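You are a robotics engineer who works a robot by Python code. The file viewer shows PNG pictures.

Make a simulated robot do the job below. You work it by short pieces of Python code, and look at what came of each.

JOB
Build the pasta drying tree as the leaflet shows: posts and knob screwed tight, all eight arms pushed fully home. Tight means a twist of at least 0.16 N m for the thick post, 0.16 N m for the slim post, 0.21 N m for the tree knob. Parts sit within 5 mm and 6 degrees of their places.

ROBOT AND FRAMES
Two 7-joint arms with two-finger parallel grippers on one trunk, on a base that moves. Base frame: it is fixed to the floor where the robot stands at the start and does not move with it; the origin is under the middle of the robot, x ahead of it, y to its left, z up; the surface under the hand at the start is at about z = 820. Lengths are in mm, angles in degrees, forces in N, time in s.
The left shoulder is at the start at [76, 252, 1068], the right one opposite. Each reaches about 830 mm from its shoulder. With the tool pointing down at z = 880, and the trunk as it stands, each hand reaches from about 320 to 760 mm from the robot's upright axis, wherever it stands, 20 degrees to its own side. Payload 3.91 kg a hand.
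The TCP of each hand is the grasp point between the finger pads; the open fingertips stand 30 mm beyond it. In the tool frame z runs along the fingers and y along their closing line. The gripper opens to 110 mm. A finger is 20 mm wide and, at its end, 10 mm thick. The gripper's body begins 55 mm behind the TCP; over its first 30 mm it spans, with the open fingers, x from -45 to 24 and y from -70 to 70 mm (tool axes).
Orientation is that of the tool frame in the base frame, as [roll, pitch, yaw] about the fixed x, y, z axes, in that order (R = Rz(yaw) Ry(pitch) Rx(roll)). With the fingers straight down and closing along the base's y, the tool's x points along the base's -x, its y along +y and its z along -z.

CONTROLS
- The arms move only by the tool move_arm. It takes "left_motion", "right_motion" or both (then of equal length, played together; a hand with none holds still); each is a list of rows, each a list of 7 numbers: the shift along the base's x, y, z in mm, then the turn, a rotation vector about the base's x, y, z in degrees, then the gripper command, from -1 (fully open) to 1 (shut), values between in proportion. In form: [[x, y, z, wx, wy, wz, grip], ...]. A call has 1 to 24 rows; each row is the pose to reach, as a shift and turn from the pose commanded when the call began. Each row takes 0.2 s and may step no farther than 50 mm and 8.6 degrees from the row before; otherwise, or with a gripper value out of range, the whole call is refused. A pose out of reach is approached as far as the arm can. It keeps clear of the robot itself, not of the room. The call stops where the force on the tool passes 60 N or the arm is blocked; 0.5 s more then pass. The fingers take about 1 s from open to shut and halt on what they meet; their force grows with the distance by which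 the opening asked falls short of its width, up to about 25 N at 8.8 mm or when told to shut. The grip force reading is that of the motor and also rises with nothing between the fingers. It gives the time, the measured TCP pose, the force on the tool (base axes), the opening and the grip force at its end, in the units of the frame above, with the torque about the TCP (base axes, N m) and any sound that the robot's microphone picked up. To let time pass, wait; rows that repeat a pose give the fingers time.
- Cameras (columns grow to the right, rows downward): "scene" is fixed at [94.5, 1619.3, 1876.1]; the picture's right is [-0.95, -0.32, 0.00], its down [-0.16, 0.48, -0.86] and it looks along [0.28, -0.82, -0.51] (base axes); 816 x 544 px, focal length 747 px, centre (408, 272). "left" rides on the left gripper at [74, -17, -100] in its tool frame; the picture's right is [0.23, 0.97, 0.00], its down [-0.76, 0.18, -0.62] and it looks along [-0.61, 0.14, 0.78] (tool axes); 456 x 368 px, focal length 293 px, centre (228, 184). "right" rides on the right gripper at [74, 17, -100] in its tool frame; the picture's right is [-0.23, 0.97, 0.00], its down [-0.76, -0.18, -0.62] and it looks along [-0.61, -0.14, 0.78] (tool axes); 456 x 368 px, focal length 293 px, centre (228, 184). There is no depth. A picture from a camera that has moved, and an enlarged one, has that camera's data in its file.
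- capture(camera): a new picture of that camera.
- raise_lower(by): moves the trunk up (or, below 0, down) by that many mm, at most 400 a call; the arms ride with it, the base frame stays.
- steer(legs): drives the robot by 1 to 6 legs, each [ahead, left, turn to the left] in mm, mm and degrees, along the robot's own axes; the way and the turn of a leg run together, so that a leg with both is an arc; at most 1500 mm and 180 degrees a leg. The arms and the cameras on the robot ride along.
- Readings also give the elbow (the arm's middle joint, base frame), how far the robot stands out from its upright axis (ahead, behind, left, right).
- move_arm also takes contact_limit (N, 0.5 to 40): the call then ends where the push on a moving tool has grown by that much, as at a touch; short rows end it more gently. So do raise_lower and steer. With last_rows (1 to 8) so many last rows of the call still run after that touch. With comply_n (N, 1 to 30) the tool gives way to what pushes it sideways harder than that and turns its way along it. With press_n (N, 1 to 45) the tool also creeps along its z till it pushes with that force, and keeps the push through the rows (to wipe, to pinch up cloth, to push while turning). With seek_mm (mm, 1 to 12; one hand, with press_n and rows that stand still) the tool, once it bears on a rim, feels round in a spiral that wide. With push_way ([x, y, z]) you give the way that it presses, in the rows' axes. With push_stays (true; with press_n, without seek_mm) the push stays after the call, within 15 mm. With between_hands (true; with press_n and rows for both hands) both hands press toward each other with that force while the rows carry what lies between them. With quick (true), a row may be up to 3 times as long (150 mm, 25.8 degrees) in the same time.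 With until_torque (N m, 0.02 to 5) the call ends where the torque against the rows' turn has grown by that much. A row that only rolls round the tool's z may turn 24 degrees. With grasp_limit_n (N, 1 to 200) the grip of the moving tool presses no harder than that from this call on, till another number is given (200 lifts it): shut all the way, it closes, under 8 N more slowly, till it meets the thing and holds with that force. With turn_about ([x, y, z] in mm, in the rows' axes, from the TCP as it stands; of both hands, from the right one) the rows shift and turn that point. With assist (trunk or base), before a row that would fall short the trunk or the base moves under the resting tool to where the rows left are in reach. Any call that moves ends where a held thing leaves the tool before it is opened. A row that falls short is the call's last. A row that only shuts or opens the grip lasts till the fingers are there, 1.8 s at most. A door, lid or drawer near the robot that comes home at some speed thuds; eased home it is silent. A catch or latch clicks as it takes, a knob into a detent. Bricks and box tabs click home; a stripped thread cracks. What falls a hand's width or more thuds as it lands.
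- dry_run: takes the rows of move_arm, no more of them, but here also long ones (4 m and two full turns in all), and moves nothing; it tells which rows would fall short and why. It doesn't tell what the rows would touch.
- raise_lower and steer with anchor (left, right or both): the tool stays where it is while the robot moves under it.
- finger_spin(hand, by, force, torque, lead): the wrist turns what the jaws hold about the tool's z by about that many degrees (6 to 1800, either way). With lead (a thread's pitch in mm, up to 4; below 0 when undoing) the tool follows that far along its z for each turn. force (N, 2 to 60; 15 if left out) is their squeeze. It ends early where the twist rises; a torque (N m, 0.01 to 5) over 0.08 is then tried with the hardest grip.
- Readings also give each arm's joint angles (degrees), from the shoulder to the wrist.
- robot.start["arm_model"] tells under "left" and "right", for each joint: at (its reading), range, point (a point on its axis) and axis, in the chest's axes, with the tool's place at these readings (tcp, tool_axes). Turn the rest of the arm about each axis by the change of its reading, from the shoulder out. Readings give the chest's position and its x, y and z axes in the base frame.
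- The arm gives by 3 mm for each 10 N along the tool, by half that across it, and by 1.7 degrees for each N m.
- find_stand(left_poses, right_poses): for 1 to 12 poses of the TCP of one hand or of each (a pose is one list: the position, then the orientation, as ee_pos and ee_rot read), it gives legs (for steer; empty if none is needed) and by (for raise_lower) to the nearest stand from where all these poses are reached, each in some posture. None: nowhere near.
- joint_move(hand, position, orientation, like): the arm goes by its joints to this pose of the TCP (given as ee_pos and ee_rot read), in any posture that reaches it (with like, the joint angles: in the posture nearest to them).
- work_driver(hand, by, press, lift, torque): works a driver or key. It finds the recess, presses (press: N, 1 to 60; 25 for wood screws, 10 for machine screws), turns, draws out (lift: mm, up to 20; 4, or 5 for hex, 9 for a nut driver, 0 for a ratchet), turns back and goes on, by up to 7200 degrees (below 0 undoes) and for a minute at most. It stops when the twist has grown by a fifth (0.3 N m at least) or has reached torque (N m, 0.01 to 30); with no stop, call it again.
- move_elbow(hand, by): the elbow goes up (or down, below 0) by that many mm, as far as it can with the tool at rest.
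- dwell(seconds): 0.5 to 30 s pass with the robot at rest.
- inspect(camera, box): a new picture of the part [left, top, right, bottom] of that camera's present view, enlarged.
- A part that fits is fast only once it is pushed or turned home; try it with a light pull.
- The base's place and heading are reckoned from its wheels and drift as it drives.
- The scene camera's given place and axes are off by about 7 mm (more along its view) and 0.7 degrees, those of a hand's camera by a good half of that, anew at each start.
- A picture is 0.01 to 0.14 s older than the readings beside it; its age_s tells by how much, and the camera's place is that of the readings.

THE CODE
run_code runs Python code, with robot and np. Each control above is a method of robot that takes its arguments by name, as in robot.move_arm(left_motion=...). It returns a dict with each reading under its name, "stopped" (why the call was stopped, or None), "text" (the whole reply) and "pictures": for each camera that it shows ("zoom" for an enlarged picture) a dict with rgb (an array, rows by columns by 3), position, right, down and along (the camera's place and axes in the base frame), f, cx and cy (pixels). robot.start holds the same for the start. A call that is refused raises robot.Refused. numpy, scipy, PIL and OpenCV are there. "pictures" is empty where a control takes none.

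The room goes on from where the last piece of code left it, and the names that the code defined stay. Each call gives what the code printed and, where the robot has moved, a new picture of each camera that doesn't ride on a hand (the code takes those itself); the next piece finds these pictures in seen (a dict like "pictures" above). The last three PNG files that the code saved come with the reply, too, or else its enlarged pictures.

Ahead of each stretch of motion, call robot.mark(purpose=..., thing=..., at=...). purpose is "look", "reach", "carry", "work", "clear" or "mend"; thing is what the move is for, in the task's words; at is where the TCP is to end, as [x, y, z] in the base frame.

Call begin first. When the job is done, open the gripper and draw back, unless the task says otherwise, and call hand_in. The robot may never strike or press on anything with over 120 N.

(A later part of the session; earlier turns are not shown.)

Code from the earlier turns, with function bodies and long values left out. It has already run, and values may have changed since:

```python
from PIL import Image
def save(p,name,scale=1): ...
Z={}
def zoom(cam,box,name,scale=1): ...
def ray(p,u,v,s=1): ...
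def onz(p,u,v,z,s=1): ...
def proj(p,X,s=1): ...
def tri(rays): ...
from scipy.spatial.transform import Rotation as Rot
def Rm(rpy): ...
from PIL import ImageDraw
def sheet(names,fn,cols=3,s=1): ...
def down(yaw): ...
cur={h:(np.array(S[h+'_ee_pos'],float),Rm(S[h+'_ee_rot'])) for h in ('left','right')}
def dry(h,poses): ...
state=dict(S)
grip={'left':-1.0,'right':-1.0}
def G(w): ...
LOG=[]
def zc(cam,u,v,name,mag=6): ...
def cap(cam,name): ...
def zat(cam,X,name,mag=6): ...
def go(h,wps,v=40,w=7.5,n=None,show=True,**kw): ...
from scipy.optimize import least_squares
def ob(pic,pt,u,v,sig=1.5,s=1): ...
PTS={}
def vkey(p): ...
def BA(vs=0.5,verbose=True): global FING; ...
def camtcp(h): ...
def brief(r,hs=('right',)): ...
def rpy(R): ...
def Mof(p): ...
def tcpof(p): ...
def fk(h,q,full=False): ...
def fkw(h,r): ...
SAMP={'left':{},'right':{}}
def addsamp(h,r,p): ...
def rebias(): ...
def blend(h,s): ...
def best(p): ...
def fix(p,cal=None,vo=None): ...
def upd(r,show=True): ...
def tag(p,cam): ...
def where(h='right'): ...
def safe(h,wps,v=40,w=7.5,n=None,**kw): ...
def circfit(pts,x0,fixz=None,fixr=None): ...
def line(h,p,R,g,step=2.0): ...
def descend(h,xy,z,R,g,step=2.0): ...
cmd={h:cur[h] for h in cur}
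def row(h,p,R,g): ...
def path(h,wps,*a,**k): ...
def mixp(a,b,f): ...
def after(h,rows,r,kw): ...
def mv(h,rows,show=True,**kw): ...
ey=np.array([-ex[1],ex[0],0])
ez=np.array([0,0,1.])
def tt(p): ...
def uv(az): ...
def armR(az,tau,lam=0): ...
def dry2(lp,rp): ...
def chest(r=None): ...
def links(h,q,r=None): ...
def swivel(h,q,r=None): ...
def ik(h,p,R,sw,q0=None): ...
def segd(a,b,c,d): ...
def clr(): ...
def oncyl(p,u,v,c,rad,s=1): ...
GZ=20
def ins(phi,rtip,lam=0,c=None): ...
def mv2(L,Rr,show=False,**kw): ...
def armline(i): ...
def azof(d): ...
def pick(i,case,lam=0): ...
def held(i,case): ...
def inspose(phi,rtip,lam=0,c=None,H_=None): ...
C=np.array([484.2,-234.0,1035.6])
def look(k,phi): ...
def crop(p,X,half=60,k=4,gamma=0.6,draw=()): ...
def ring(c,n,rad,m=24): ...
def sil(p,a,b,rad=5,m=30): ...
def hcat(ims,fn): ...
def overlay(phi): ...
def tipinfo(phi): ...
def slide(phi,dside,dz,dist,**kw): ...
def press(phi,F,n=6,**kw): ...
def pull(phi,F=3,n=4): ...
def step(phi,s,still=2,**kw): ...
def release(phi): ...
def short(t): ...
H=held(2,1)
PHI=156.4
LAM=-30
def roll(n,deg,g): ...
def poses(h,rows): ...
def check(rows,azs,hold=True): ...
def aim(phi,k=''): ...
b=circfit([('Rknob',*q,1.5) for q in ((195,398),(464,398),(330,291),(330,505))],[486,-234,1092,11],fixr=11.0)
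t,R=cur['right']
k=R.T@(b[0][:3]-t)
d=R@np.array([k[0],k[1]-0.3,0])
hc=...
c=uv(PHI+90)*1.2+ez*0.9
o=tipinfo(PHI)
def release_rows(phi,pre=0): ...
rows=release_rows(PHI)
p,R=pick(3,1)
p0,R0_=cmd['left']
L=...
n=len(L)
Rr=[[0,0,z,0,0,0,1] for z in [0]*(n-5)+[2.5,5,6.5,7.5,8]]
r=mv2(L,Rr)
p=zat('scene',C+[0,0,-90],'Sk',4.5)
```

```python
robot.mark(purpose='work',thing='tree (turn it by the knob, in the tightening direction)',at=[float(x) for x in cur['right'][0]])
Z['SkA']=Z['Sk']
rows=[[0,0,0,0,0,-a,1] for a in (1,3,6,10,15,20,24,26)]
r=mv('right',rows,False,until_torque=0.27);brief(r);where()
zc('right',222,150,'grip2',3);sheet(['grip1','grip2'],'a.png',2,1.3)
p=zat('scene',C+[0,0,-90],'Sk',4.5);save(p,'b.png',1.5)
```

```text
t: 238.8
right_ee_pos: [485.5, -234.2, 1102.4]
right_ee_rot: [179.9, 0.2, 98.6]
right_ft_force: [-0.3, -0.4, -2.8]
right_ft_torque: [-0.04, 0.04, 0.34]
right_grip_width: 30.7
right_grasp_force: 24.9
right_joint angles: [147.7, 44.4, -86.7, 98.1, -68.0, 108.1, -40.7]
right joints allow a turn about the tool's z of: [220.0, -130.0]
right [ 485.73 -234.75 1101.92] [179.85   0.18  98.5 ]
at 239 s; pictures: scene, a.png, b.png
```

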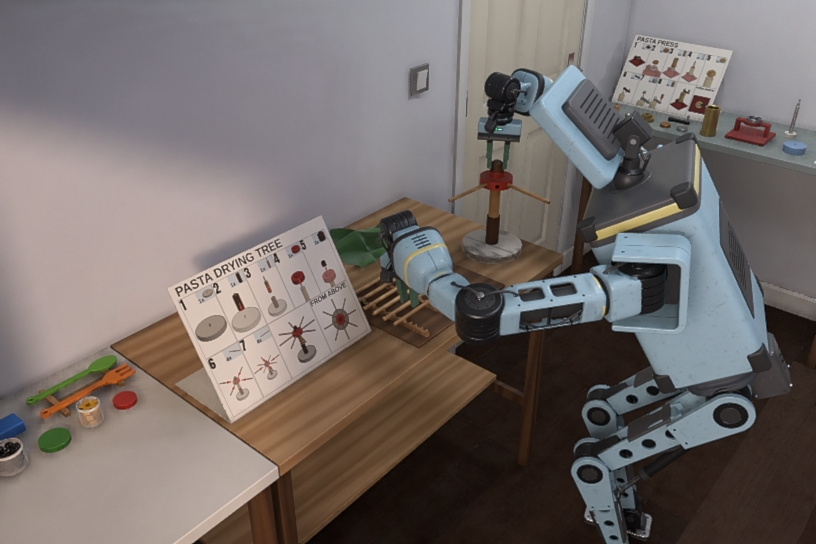

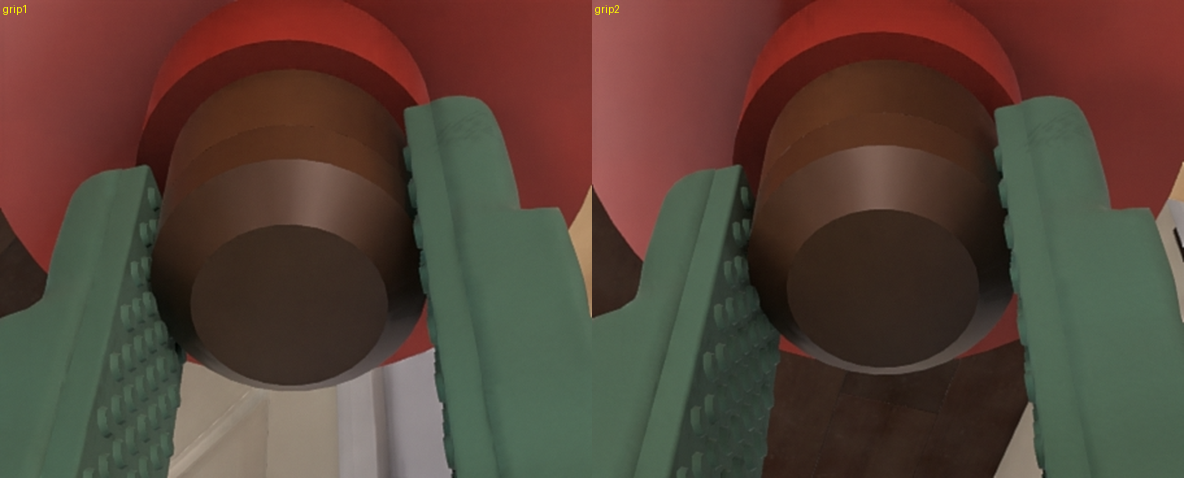

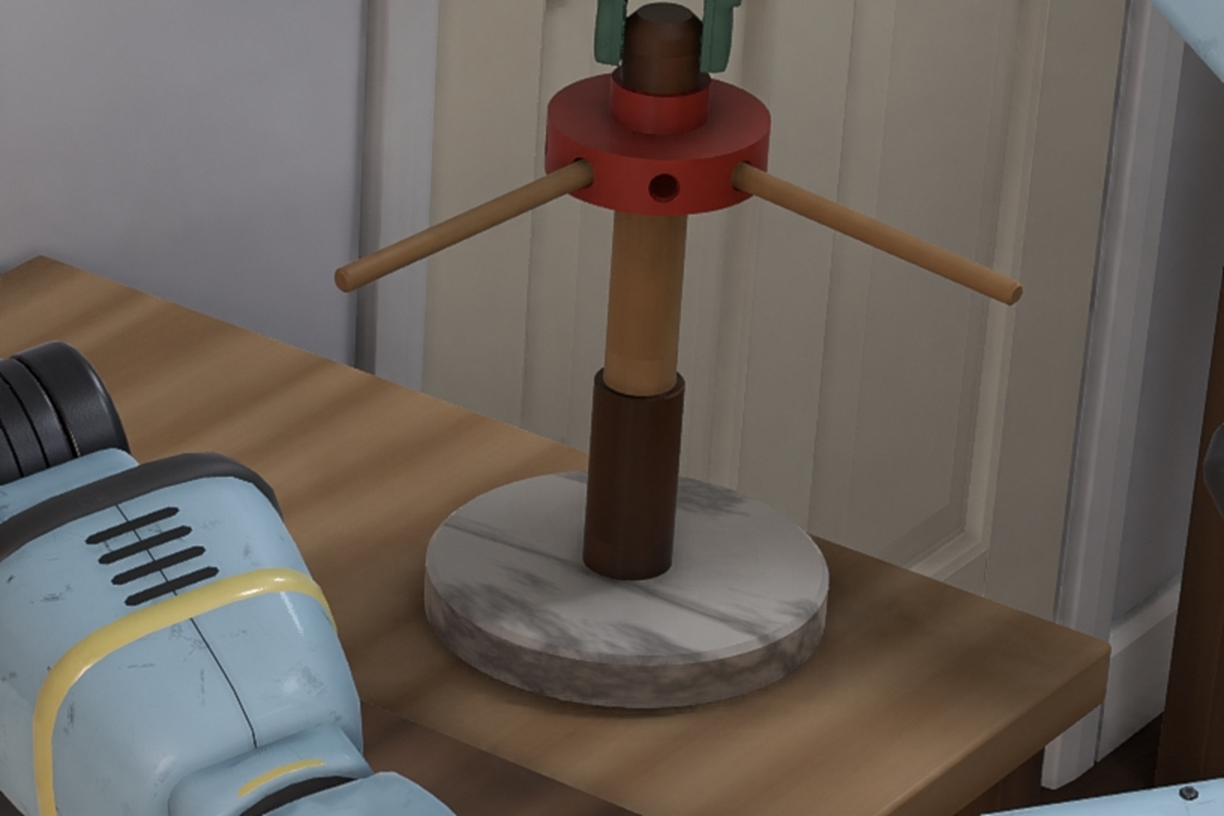

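```python
print([l for r_ in LOG for l in r_['text'].split('\n') if not any(l.startswith(k) for k in ('t:','left','right','trunk','robot','stands','chest','stopped','fingers','strokes','the right'))])
f=fix(Z['Sk']);print(onz(f,665,12,1091.2,1.5),oncyl(f,663.5,187.5,C,44.6,1.5))
for q in ((342,281),(1017,294)):
    X=onz(f,*q,1034.3,1.5);print(X,np.linalg.norm((X-C)[:2]),azof(X-C))
s0=fix(Z['S0']);print('other table',[onz(s0,*q,820) for q in ((612,122),(700,143),(815,172))],'door foot',onz(s0,560,262,0),'leg',onz(s0,523,463,0))
def tostand(p,R,st):
    Q=Rot.from_euler('z',-st[2],degrees=True).as_matrix();return Q@(np.array(p,float)-[st[0],st[1],0]),Q@R
def holepose(phi,rt,d,inner): return C+uv(phi)*(rt+d)+ez*GZ,down(phi if inner else phi+180)
def rackpose(i,dA): A,d=armline(i);return A+d*dA+ez*GZ,down(azof(d)+180)
PLAN=[(3,95,241.5,True),(4,95,331.5,True),(5,70,16.5,False),(6,70,106.5,False),(7,70,196.5,True),(8,70,286.5,True)]
PARK=(np.array([430,-320,1130.]),down(-60))
for st in ((0,0,-30),(0,0,-36),(0,0,-42),(0,0,-48)):
    print(st)
    for i,dA,phi,inner in PLAN:
        d=160-dA if inner else dA;a=rackpose(i,dA);b=holepose(phi,55,d,inner);c=holepose(phi,17,d,inner)
        ps=[(a[0]+ez*50,a[1]),a,(a[0]+ez*200,a[1]),(b[0]+ez*50,b[1]),b,c,(c[0]+ez*55,c[1])]
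        print('  ',i,phi,short(dry2([tostand(*q,st) for q in ps],[PARK]*7)))
```

```text
[]
[ 484.96 -236.16 1091.2 ] (array([ 471.44, -191.26, 1035.9 ]), np.float64(106.61996053740276))
[ 568.78  -70.08 1034.3 ] 184.45313737882205 62.70707515733817
[ 322.08 -143.82 1034.3 ] 185.512030683338 150.9145056022895
other table [array([  271.04, -1437.37,   820.  ]), array([  -73.03, -1308.58,   820.  ]), array([ -458.51, -1148.63,   820.  ])] door foot [  434.83 -1661.42     0.  ] leg [ 331.15 -255.51    0.  ]
(0, 0, -30)
   3 241.5 left hand would fall short: row 4 (row 4: the arm would meet the robot's body; short by 5.0 mm and 0.0 degrees; another posture of
   4 331.5 left hand would fall short: row 4, 5 (row 4: the arm is stretched; short by 24.0 mm and 4.0 degrees; another posture of the arm re
   5 16.5 ok
   6 106.5 ok
   7 196.5 ok
   8 286.5 left hand would fall short: row 4, 5, 6, 7 (row 4: the arm would meet the robot's body; short by 89.0 mm and 6.0 degrees; no clear
(0, 0, -36)
   3 241.5 left hand would fall short: row 3 (row 3: joint 6 at its end (1 is at the shoulder); short by 35.0 mm and 0.0 degrees; another pos
   4 331.5 ok
   5 16.5 ok
   6 106.5 ok
   7 196.5 ok
   8 286.5 left hand would fall short: row 4, 5 (row 4: the arm is stretched; short by 34.0 mm and 3.0 degrees; another posture of the arm re
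(0, 0, -42)
   3 241.5 left hand would fall short: row 4, 5, 6, 7 (row 4: joint 2 at its end (1 is at the shoulder); short by 131.0 mm and 2.0 degrees; a
   4 331.5 left hand would fall short: row 4, 5, 6, 7 (row 4: joint 2 at its end (1 is at the shoulder); short by 78.0 mm and 14.0 degrees; a
   5 16.5 left hand would fall short: row 3 (row 3: joint 6 at its end (1 is at the shoulder); short by 36.0 mm and 0.0 degrees; another pos
   6 106.5 ok
   7 196.5 ok
   8 286.5 ok
(0, 0, -48)
   3 241.5 left hand would fall short: row 4, 5, 6, 7 (row 4: joint 2 at its end (1 is at the shoulder); short by 81.0 mm and 2.0 degrees; an
   4 331.5 left hand would fall short: row 4, 5, 7 (row 4: joint 2 at its end (1 is at the shoulder); short by 24.0 mm and 4.0 degrees; anoth
   5 16.5 ok
   6 106.5 ok
   7 196.5 left hand would fall short: row 3, 4 (row 3: joint 6 at its end (1 is at the shoulder); short by 40.0 mm and 0.0 degrees; another 
   8 286.5 ok
at 239 s; pictures: scene
```

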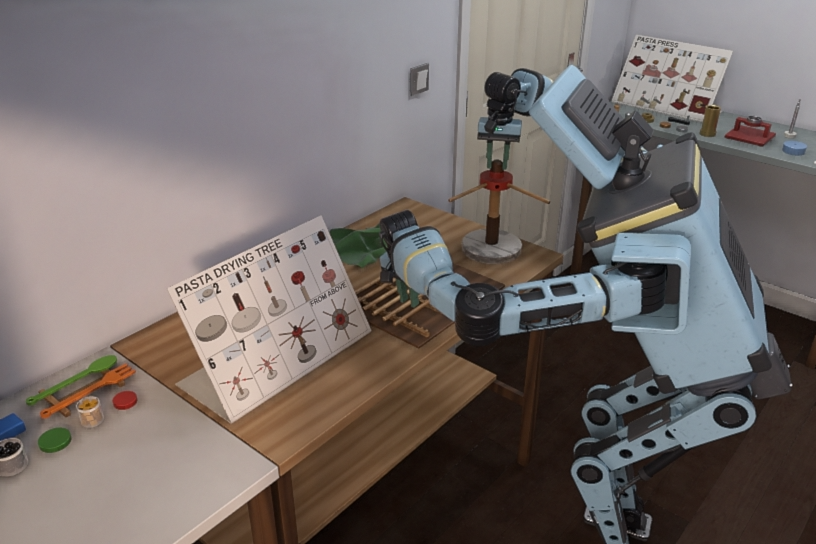

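```python
def holepose(phi,rt,d,inner,tau=0,lam=0):
    R=armR(phi if inner else phi+180,tau,lam);return C+uv(phi)*(rt+d)-R[:,2]*GZ,R
def rackpose(i,dA,tau=0):
    A,d=armline(i);R=armR(azof(d)+180,tau);return A+d*dA-R[:,2]*GZ,R
PLAN=[(3,95,241.5,True,8),(4,95,331.5,True,8),(5,70,16.5,False,0),(6,70,106.5,False,0),(7,70,196.5,True,0),(8,70,286.5,True,0)]
for hd,sh in ((-21,160),(-27,130),(-33,80),(-33,130),(-40,70)):
    st=(*(-ey*sh)[:2],hd);print(hd,sh)
    for i,dA,phi,inner,tau in PLAN:
        d=160-dA if inner else dA;a=rackpose(i,dA,tau);b=holepose(phi,55,d,inner,tau);c=holepose(phi,17,d,inner,tau)
        m=(np.array([540,-30,1085.]),mixp(a,b,.5)[1])
        ps=[(a[0]+ez*50,a[1]),a,(a[0]+ez*40,a[1]),m,(b[0]+ez*45,b[1]),b,c,(c[0]+ez*55,c[1])]
        t=dry2([tostand(*q,st) for q in ps],[PARK]*8)
        if 'every' not in t: print('  ',i,phi,short(t))
```

```text
-21 160
   8 286.5 left hand would fall short: row 5 (row 5: the arm would meet the robot's body; short by 12.0 mm and 1.0 degrees; another posture o
-27 130
-33 80
-33 130
-40 70
at 239 s; pictures: scene
```

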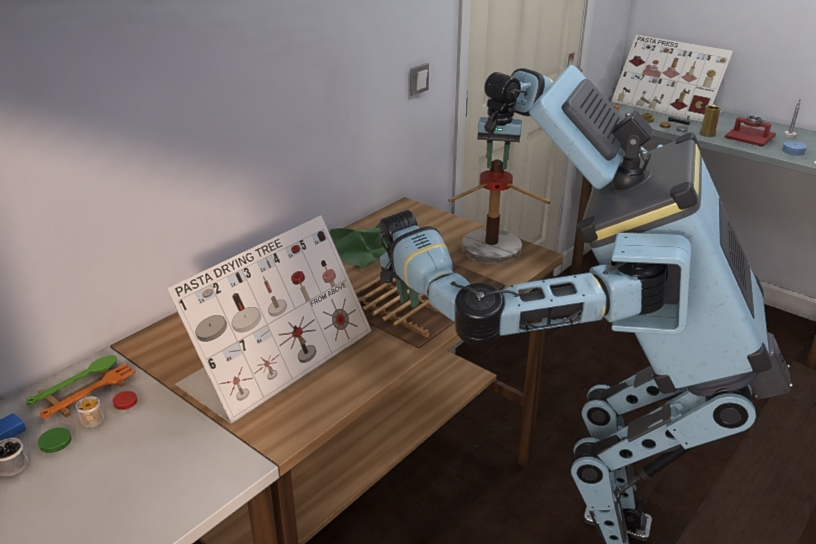

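```python
robot.mark(purpose='clear',thing='tree knob',at=[430,-320,1135])
cmd['right']=cur['right'];p0,R0_=cmd['right'];grip['right']=G(56)
rows=[[0,0,0,0,0,0,G(56)]]+path('right',[(p0+[0,0,32],R0_,G(70)),([430,-320,1135],R0_,-1)],v=30)
print(robot.dry_run(right_motion=rows)['text'])
r=mv('right',rows,False);where()
zat('scene',C+uv(106)*40,'Sfree');save(Z['Sfree'],'c.png',1.5)
th=np.radians(-33);V=np.array([[np.sin(th),-(1-np.cos(th))],[1-np.cos(th),np.sin(th)]])/th;v=np.linalg.solve(V,(-ey*115)[:2]);print(v)
robot.mark(purpose='reach',thing='third arm (stand where the left hand reaches the far holes too)',at=[float(x) for x in rackpose(3,95,8)[0]])
r=upd(robot.steer(legs=[[float(v[0]),float(v[1]),-33.0]],anchor='left'));cmd['left']=cur['left'];cmd['right']=cur['right'];where('left')
cap('left','M0');save(Z['M0'],'a.png',2)
ns=['B4','B5','B6','A3','A6','A8']
for n in ns: zat('left',PTS[n],'M0'+n);print(n,proj(fix(Z['M0'+n]),PTS[n]))
sheet(['M0'+n for n in ns],'b.png')
```

```text
every row is in reach
right [ 429.02 -319.02 1136.41] [-179.97    0.07   97.62]
[  -8.54 -116.29]
t: 246.2
left_ee_pos: [594.1, 183.8, 907.3]
left_ee_rot: [-179.9, 9.9, 68.3]
left_ft_force: [-0.5, 0.3, -0.3]
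left_ft_torque: [-0.03, 0.0, -0.01]
left_grip_width: 22.7
left_grasp_force: 0.0
left_joint angles: [106.2, 100.1, -72.9, 96.9, 102.7, -89.7, -80.0]
left_elbow: [329.1, 352.0, 1085.2]
right_ee_pos: [135.0, -611.8, 1136.6]
right_ee_rot: [-179.9, 0.1, 63.5]
right_ft_force: [0.3, -0.2, 0.1]
right_ft_torque: [0.01, 0.0, -0.02]
right_grip_width: 110.1
right_grasp_force: 0.0
right_joint angles: [155.7, 58.0, -87.1, 103.9, -63.0, 115.5, -45.1]
right_elbow: [-128.8, -673.1, 1183.7]
trunk travel left (down, up): [-332.0, 182.0]
robot x, y, heading: [-39.7, -106.7, -34.4]
stands out: [500.0, 310.0, 710.0, 587.0]
chest position: [8.6, -139.5, 1080.7]
chest axes: [[0.7026, -0.4776, -0.5275], [0.5621, 0.827, -0.0001], [0.4364, -0.2965, 0.8495]]
left [593.78 183.94 907.71] [-179.94    9.94   68.39]
B4 [169.82 -85.66]
B5 [181.4   20.45]
B6 [422.65 139.27]
A3 [188.42 196.46]
A6 [195.63 198.65]
A8 [204.31 199.45]
at 246 s; pictures: scene, c.png, a.png, b.png
```

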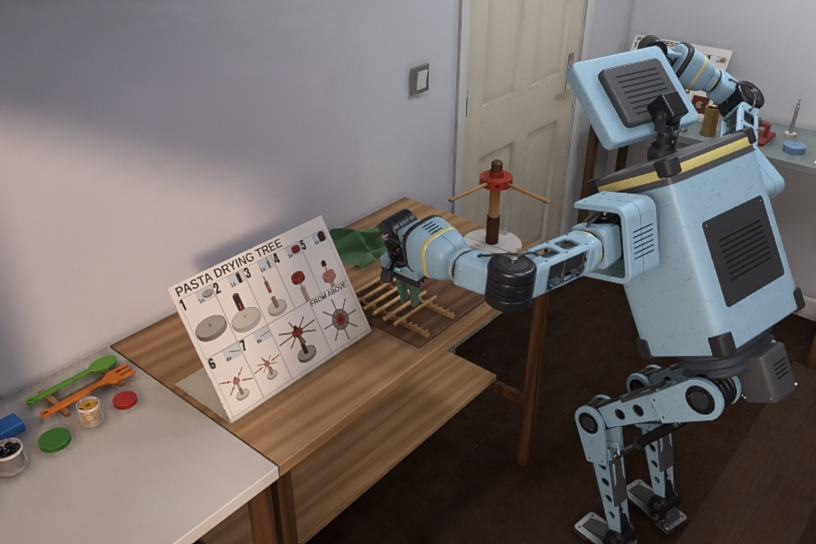

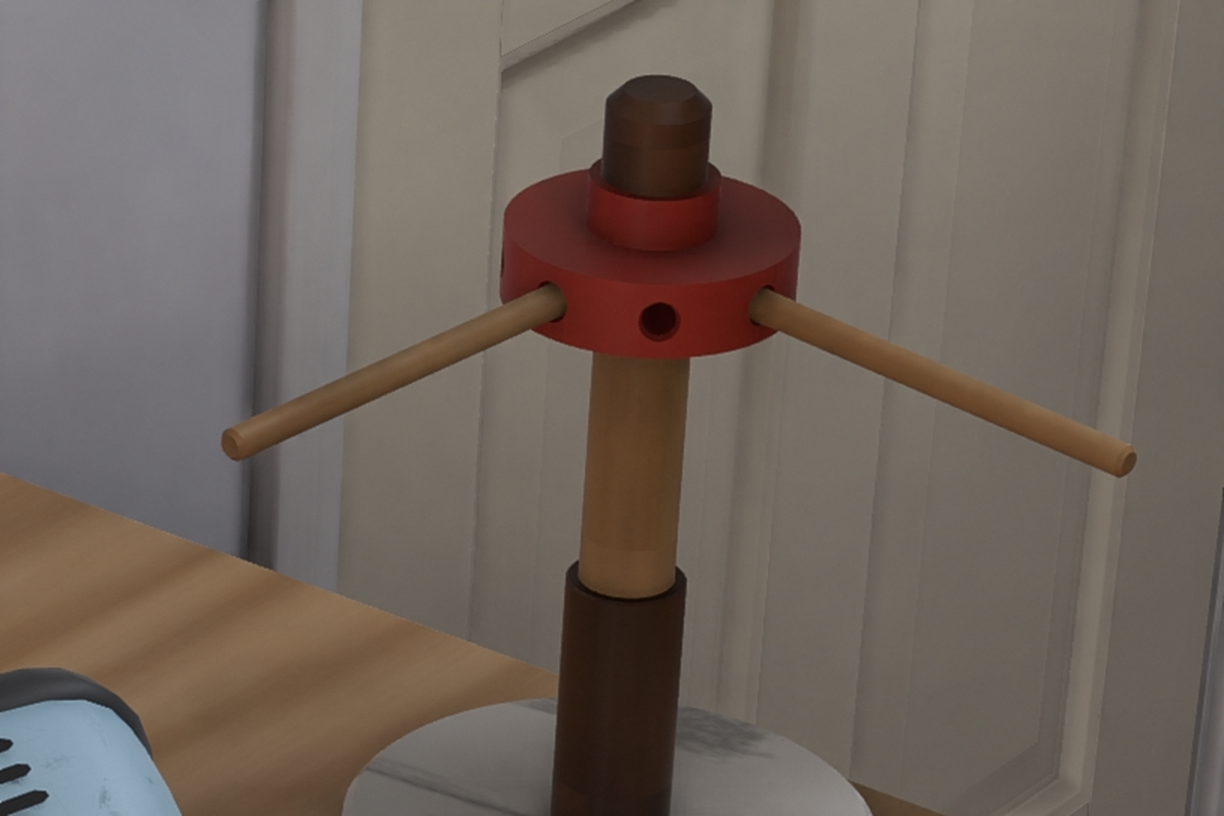

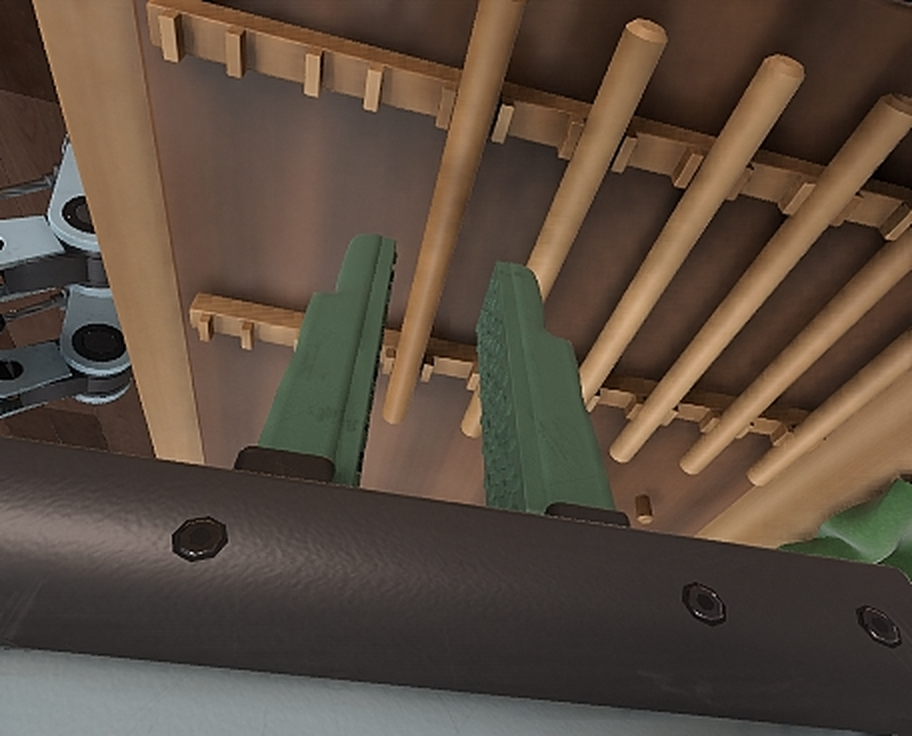

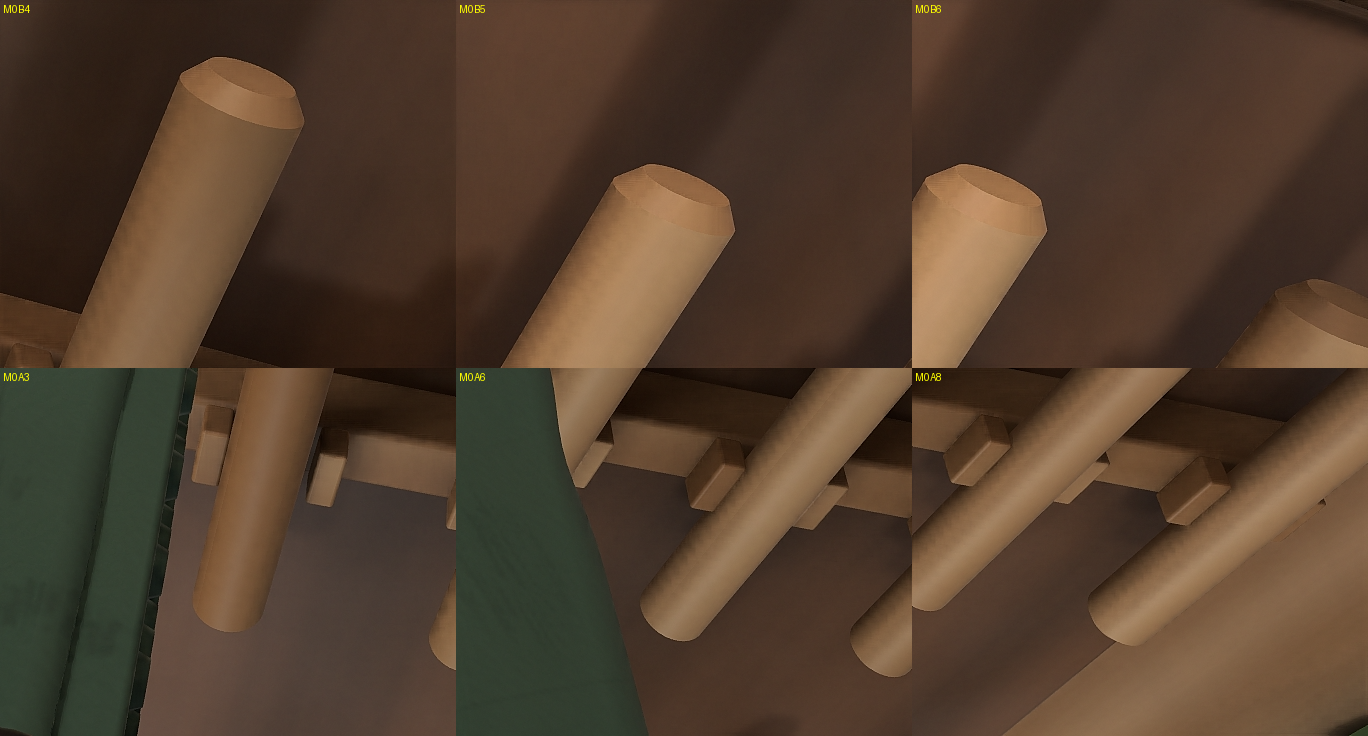

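```python
EPOCH={vkey(Z['M0'])};DR=np.zeros(4);X00=np.array([560,0,0.])
def Dapply(pr,D=None):
    D=DR if D is None else D;Q=Rot.from_euler('z',D[3],degrees=True).as_matrix();return Q@(pr[0]-X00)+X00+D[:3],Q@pr[1]
OLD={h:set(SAMP[h])-{vkey(Z['M0'])} for h in SAMP}
def best(p):
    b=SAMP[p['cam']][vkey(p)]['best'];return b if vkey(p) in OLD[p['cam']] else Dapply(b)
DOB=[('M0B4',PTS['B4'],253,77,6),('M0B5',PTS['B5'],231,184,6),('M0B6',PTS['B6'],434,302,8),('M0A3',PTS['A3'],227,248,4),('M0A6',PTS['A6'],211,253,4),('M0A8',PTS['A8'],200,256,4)]
def fitD(extra=None):
    global DR
    def res(x):
        global DR;DR=x
        r=[(proj(fix(Z[n]),X)-(u,v))/s for n,X,u,v,s in DOB]+[[x[2]/1.0]]
        if extra: r.append(extra())
        return np.concatenate(r)
    s=least_squares(res,DR.copy());DR=s.x;print(DR,np.sqrt(np.diag(np.linalg.inv(s.jac.T@s.jac))),s.fun.round(1))
fitD()
def upd(r,show=True):
    state.update(r); LOG.append({k:v for k,v in r.items() if k!='pictures'})
    for h in ('left','right'):
        p=robot.capture(camera=h)['pictures'][h];p['cam']=h;addsamp(h,r,p);cur[h]=Dapply(blend(h,SAMP[h][vkey(p)]))
    if show: print(r['text'])
    return r
def torob(rows):
    Q=Rot.from_euler('z',-DR[3],degrees=True).as_matrix();return [[*map(float,Q@x[:3]),*map(float,Q@x[3:6]),float(x[6])] for x in map(np.array,rows)]
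def mv(h,rows,show=True,**kw):
    t=robot.dry_run(**{h+'_motion':torob(rows)})['text']
    if 'every row is in reach' not in t: print('DRY:',t);raise SystemExit
    r=upd(robot.move_arm(**{h+'_motion':torob(rows)},**kw),show); after(h,rows,r,kw); return r
upd(r,False);cmd['left']=cur['left'];where('left')
f=fix(Z['Sfree']);print(onz(f,661,89,1091.2,1.5),oncyl(f,659,321,C,44.6,1.5))
```

```text
[-1.32  9.42 -1.45  1.26] [0.4  0.37 0.44 0.14] [-0.6  0.7 -0.   0.6  1.3  0.1 -0.3 -0.8 -0.3 -0.7  0.3 -0.9 -1.5]
left [588.41 194.06 906.25] [-179.94    9.94   69.65]
[ 484.43 -235.26 1091.2 ] (array([ 471.15, -191.35, 1035.92]), np.float64(107.00977684940386))
at 246 s; pictures: none, as the robot has not moved
```

```python
C=np.array([484.4,-234.6,1035.7]);H0=107.0;DONE=[62,152];TAU=5
def grab(i,dA,tau,case):
    global H
    p,R=rackpose(i,dA,tau)
    L=path('left',[(p+[0,0,22],R,G(22)),(p,R,G(22))],v=20,w=5);L+=[L[-1],L[-1][:6]+[1]]
    check(L,DONE,False);r=mv('left',L,False);brief(r,('left',));where('left')
    H=held(i,case);H['tip'][1]=0;H['ax'][1]=0
    zc('left',250,40,'tail0')
    assert 7<r['left_grip_width']<11
def inspose(phi,rtip,inner,lam=0):
    R=armR(phi if inner else phi+180,TAU,lam)
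    R=Rot.from_rotvec(np.cross(R@H['ax'],-uv(phi))).as_matrix()@R
    return C+uv(phi)*rtip-R@H['tip'],R
grab(3,105,5,2)
zat('left',PTS['B4'],'M1B4');zat('left',PTS['B5'],'M1B5')
PHI=242.;p1,R1=inspose(PHI,54,True);p0,R0_=cmd['left']
robot.mark(purpose='carry',thing='third arm',at=[float(x) for x in p1])
L=path('left',[(p0+[0,0,30],R0_,1),([520,60,1070],mixp((p0,R0_),(p1,R1),.4)[1],1),([480,-40,1100],mixp((p0,R0_),(p1,R1),.6)[1],1),([425,-165,1100],mixp((p0,R0_),(p1,R1),.8)[1],1)],v=38)
check(L,DONE);r=mv('left',L,False);brief(r,('left',));where('left');print(r['left_elbow'])
cap('left','M2');save(Z['M2'],'a.png',2);zat('left',C+[0,0,25],'M2hub',3.5);zat('left',C+uv(107)*45,'M2hole');sheet(['M1B4','M1B5','tail0','M2hub','M2hole'],'b.png')
```

```text
least gaps: arm-arms, hand-arms, arm-hub, leaflet [ 99. 228.  99.  54.] [0 1 0 0] 6
t: 248.5
left_ee_pos: [594.9, 183.0, 863.3]
left_ee_rot: [-179.8, 5.2, 68.0]
left_ft_force: [-0.7, 0.5, 1.4]
left_mean force: [0.22, -0.03, 0.13]
left_ft_torque: [-0.05, 0.04, -0.08]
left_grip_width: 8.8
left_grasp_force: 25.4
left_joint angles: [102.1, 99.5, -76.2, 99.7, 97.2, -82.9, -77.8]
left joints allow a turn about the tool's z of: [90.0, -250.0]
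left [588.35 192.85 862.65] [-179.87    5.08   69.35]
held {'tip': array([54.85,  0.19, 14.65]), 'ax': array([ 1.  ,  0.  , -0.09])}
least gaps: arm-arms, hand-arms, arm-hub, leaflet [35. 35. 45. 55.] [14 14 14  0] 15
t: 252.6
left_ee_pos: [424.7, -170.6, 1100.2]
left_ee_rot: [-180.0, 5.0, 62.3]
left_ft_force: [0.5, 0.3, 1.0]
left_ft_torque: [-0.02, 0.01, 0.02]
left_grip_width: 8.8
left_grasp_force: 24.7
left_joint angles: [150.4, 48.9, -85.0, 111.9, 119.7, -101.9, -15.1]
left joints allow a turn about the tool's z of: [160.0, -190.0]
left [ 426.44 -164.78 1098.74] [179.99   4.99  63.53]
[468.7, 132.9, 1189.8]
at 253 s; pictures: scene, a.png, b.png
```

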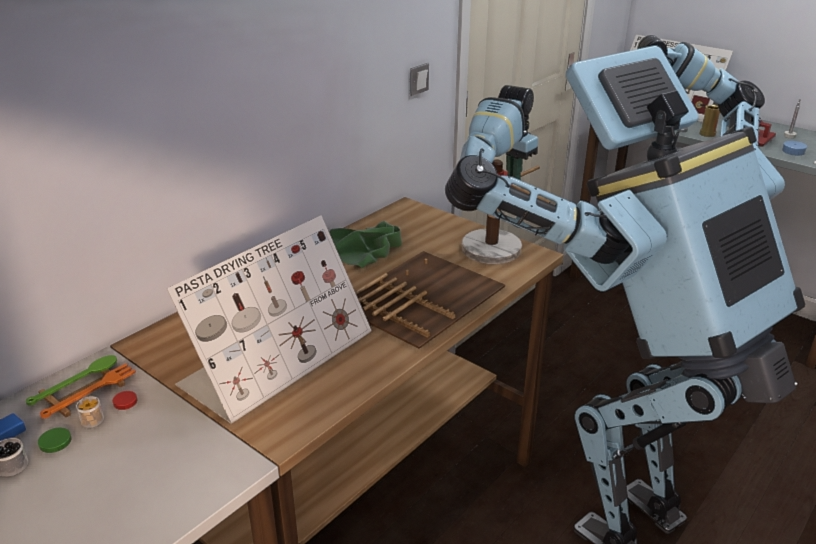

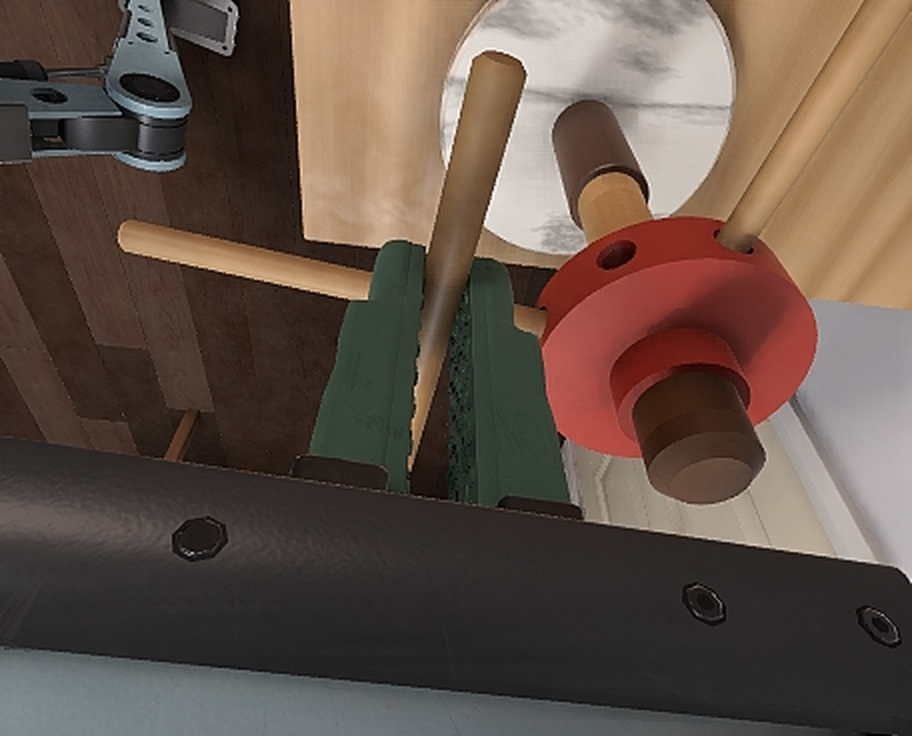

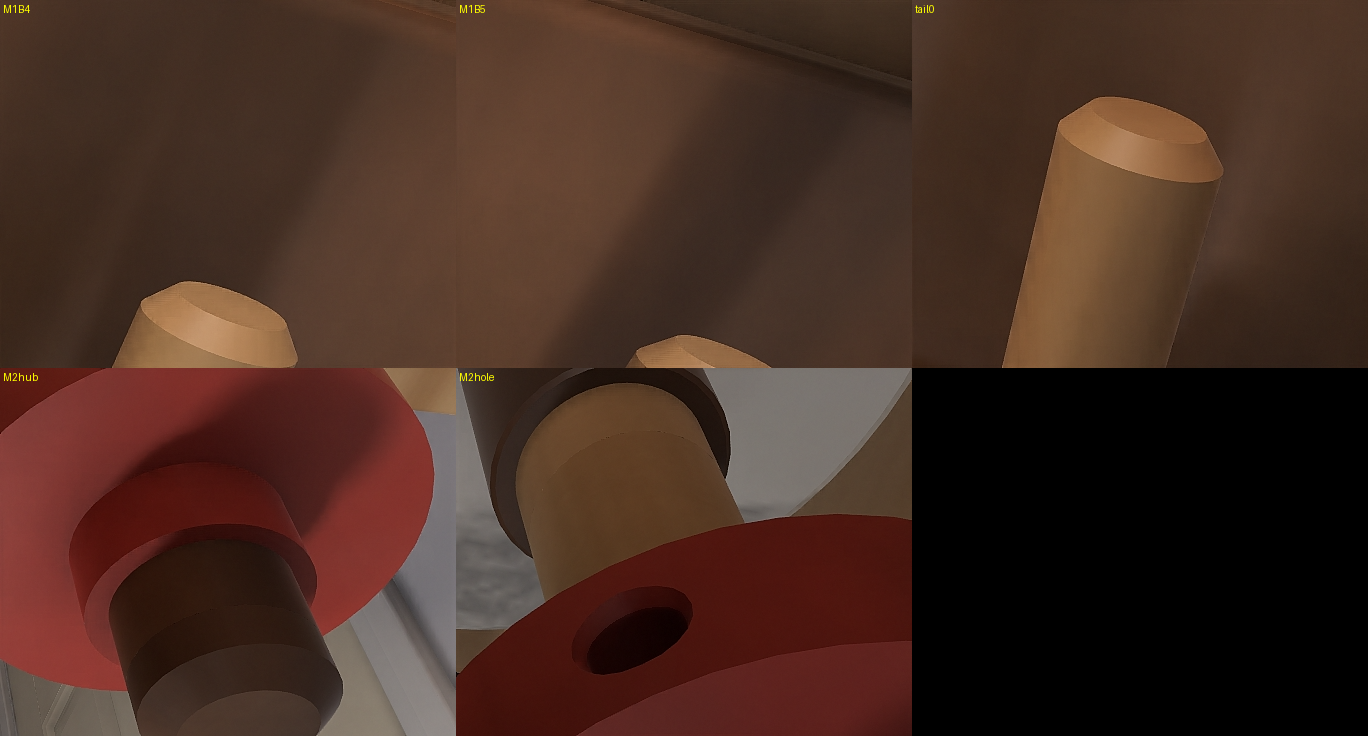

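```python
def zat(cam,X,name,mag=6):
    p=tag(robot.capture(camera=cam)['pictures'][cam],cam); u,v=proj(fix(p),X); return zc(cam,u,v,name,mag)
DOB+=[('M1B4',PTS['B4'],233,306,8),('M2hole',C+uv(107)*44.8,176,262,4)]
fitD();upd(r,False);cmd['left']=mixp(cmd['left'],cur['left'],.5)
def treemodel():
    dr=[(ring(C+[0,0,12],ez,45,72),(0,255,255)),(ring(C-[0,0,12],ez,45,72),(0,255,255)),(ring(C+[0,0,27.6],ez,20,40),(0,255,255)),(ring(C+[0,0,55.6],ez,11,30),(0,255,255))]
    dr+=[(ring(C+uv(H0+45*k)*44.8,uv(H0+45*k),6.2,16),(255,255,0)) for k in range(8)]
    for a in DONE: dr+=[(ring(C+uv(a)*179.5-ez*2.5,uv(a),5,16),(0,255,0)),(ring(C+uv(a)*181-ez*2.5,uv(a),3.5,12),(0,255,0))]
    return dr
def over(p,dr,k=1.5,gamma=0.75):
    im=Image.fromarray((255*(p['rgb']/255.)**gamma).astype(np.uint8));im=im.resize((int(im.width*k),int(im.height*k)),Image.BICUBIC);d=ImageDraw.Draw(im);f=fix(p)
    for pts,col in dr:
        for x,y in proj(f,pts,k):
            if abs(x)<5e3 and abs(y)<5e3: d.ellipse([x-1.3,y-1.3,x+.8,y+.8],fill=col)
    return im
hcat([over(zat('left',C+[0,0,25],'M2hub',2.3),treemodel()),over(zat('left',C+uv(152)*178,'M2tail'),treemodel())],'a.png')
```

```text
[-2.01  9.43 -1.31  1.02] [0.22 0.3  0.42 0.06] [-1.2 -0.2 -0.3 -0.6  1.3 -0.9  0.3 -1.   0.6 -1.3  1.5 -1.7  0.7  1.1
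 -1.4  2.8 -1.3]
at 253 s; pictures: a.png
```

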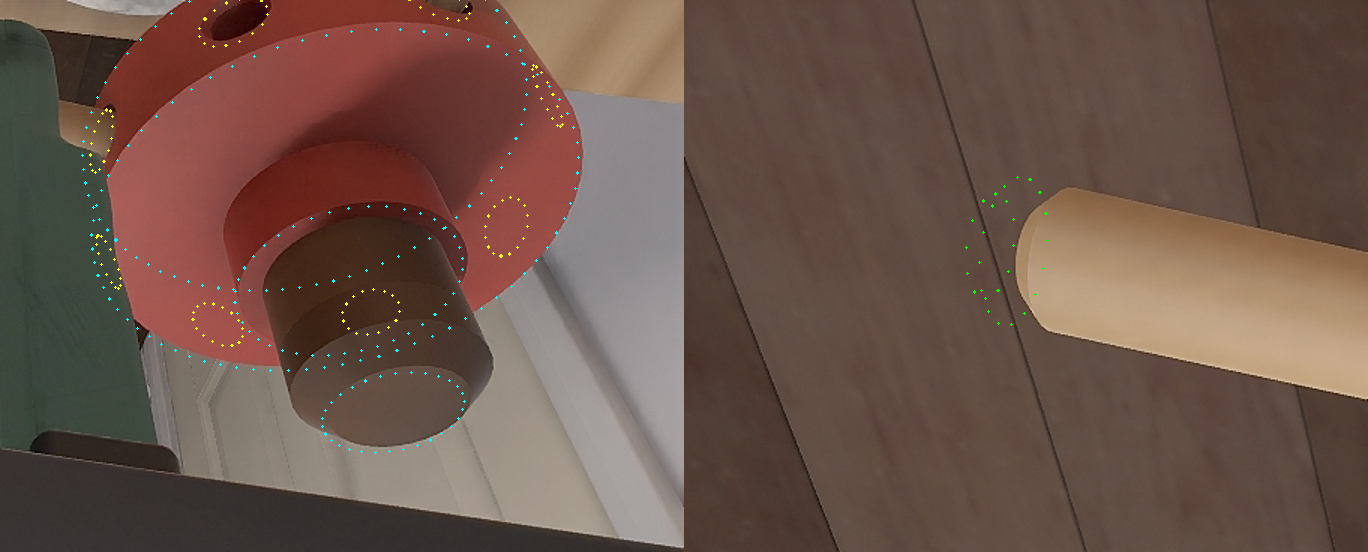

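```python
X,e=tri([ray(fix(Z['Sfree']),1124,460,1.5),ray(fix(Z['M2tail']),1060-684,259,1.5)]);print(X,e,np.linalg.norm((X-C)[:2])+1.5,azof(X-C))
L=path('left',[([418,-300,1092],R1,1),(p1+uv(PHI)*6+[0,0,8],R1,1),(p1,R1,1)],v=32)
check(L,DONE);r=mv('left',L,False);brief(r,('left',));where('left');print(r['left_elbow'])
def aim2(phi):
    o=tipinfo(phi);rt=o[0];u=uv(phi);t,R=cur['left'];tail=t+R@(H['tip']-160*H['ax'])-C;print('tail side,dz',round(tail@uv(phi+90),2),round(tail[2],2))
    def dr(p): return treemodel()+[(ring(C+u*(rt+1.5),u,5),(255,0,255)),(ring(C+u*(rt+158.5),u,5),(255,0,255)),(sil(p,C+u*(rt+1.5),C+u*(rt+158.5),m=60),(255,0,255))]
    a=zat('left',C+u*50,'Ltip',3);b=cap('left','Lk');c=zat('scene',C+u*80,'Sk')
    hcat([over(a,dr(a),1.8),over(b,dr(b),1.3)],'a.png');over(c,dr(c),1.6).save('b.png')
    for nm,pp,kk in (('left',a,1.8),('scene',c,1.6)):
        f=fix(pp);X=C+u*50;print(nm,'px per mm r,side,z',[((proj(f,X+e)-proj(f,X))*kk).round(1) for e in (u,uv(phi+90),ez)])
aim2(PHI)
```

```text
[ 325.05 -153.49 1029.74] [0.7, 0.7] 180.3029747670347 153.0230523097781
least gaps: arm-arms, hand-arms, arm-hub, leaflet [ 29.  26.   4. 382.] [3 1 4 0] 8
t: 254.8
left_ee_pos: [428.8, -337.6, 1055.7]
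left_ee_rot: [180.0, 5.1, 60.6]
left_ft_force: [0.5, 0.3, -1.5]
left_ft_torque: [0.04, -0.02, 0.03]
left_grip_width: 8.8
left_grasp_force: 25.3
left_joint angles: [143.6, 23.1, -89.9, 88.1, 111.4, -94.2, -18.3]
left joints allow a turn about the tool's z of: [150.0, -200.0]
left [ 432.76 -330.86 1054.96] [179.93   5.1   61.7 ]
[466.1, -24.0, 1186.8]
tip r,side,dz [55.91 -0.11 -0.22]
tail side,dz -0.92 -0.15
left px per mm r,side,z [array([-4.7, 18. ]), array([15.7,  4.2]), array([1. , 4.3])]
scene px per mm r,side,z [array([ 2.3, -0.9]), array([-2.6, -1. ]), array([ 0.2, -3.2])]
at 255 s; pictures: scene, a.png, b.png
```

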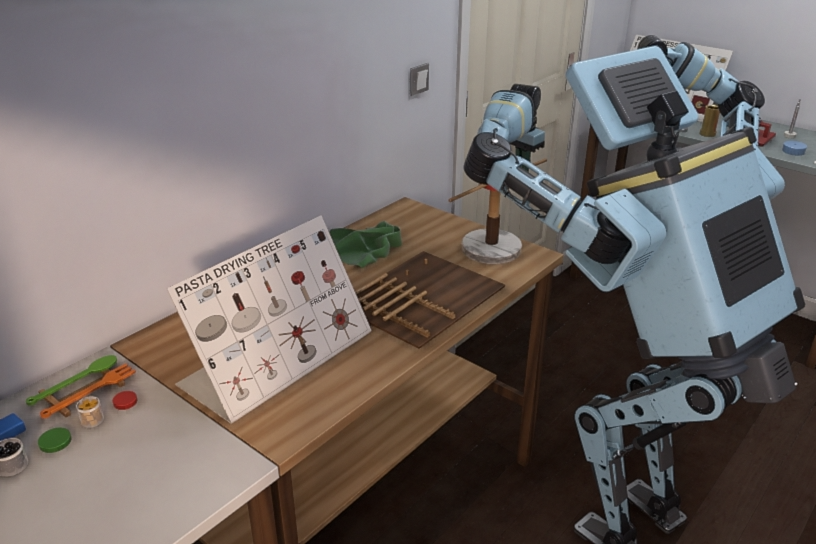

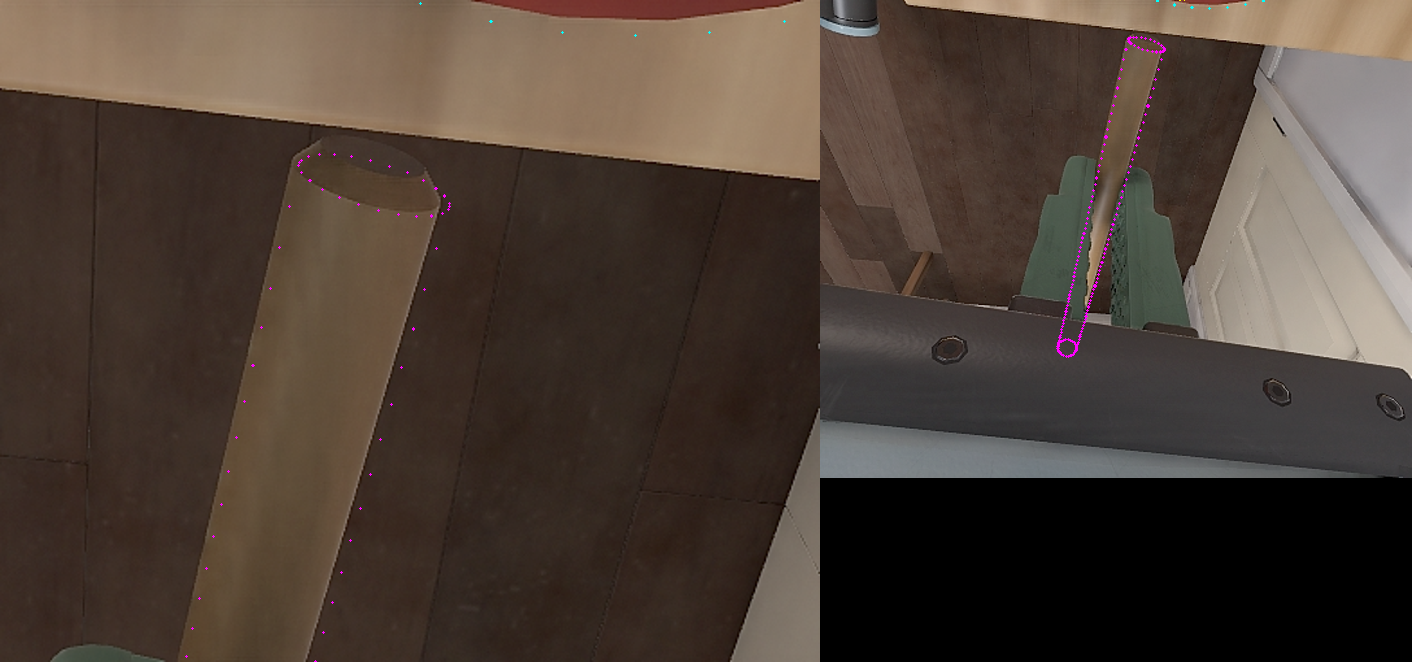

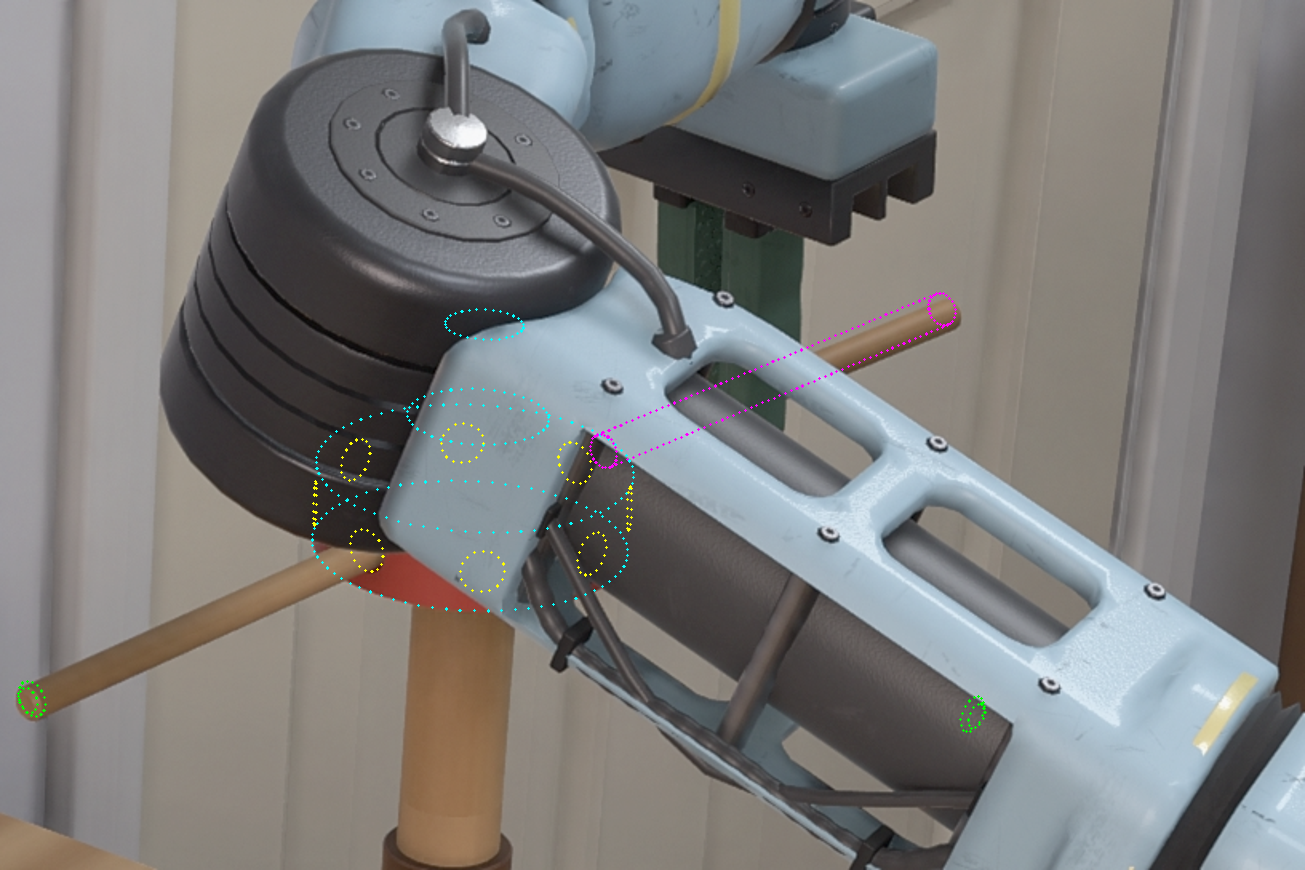

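```python
def FW(r): return Rot.from_euler('z',DR[3],degrees=True).apply(np.array(r.get('left_mean force',r['left_ft_force']),float))
def insert(phi,dside,dz,name,dr=0.0):
    o=tipinfo(phi);rt=o[0]-dr;c=uv(phi+90)*dside+ez*dz
    rs=[rt-3]+[x for x in (49,) if x<rt-4]+[46,44,42,39,35,31,27,24,21.5,19.5,18.3,18.3,18.3]
    robot.mark(purpose='work',thing=name,at=[float(x) for x in np.array(state['left_ee_pos'])-uv(phi)*(rt-20.3)])
    r=mv('left',[[*map(float,c-uv(phi)*(rt-x)),0,0,0,1] for x in rs],False,contact_limit=5);o=tipinfo(phi);F=FW(r)
    print('F axial,side,z',round(F@uv(phi),1),round(F@uv(phi+90),1),round(F[2],1),r['left_ft_force'],r['left_ft_torque'],r['stopped'])
    print([l for l in r['text'].split('\n') if not any(l.startswith(k) for k in ('t:','left','right','trunk','robot','stands','chest'))])
    zc('left',250,40,'tail');cap('left','Lk');c=zat('scene',C+uv(phi)*70,'Sk');u=uv(phi)
    over(c,treemodel()[:4]+[(ring(C+u*179,u,5),(255,0,255))],1.3).save('b.png');hcat([over(Z['Lk'],treemodel()[:4],1.3)],'a.png')
    return r
r=insert(PHI,0.5,0.5,'third arm',-0.6)
```

```text
tip r,side,dz [55.91 -0.11 -0.22]
tip r,side,dz [18.55  0.28  0.59]
F axial,side,z 1.6 0.8 0.6 [-0.1, -1.8, 0.6] [-0.01, -0.01, -0.03] stopped in row 13 (left hand): the force on the tool changed by as much as was asked; the commanded pose now lies on the row's line, as far along as the tool got
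["stopped in row 13 (left hand): the force on the tool changed by as much as was asked; the commanded pose now lies on the row's line, as far along as the tool got"]
at 258 s; pictures: scene, b.png, a.png
```

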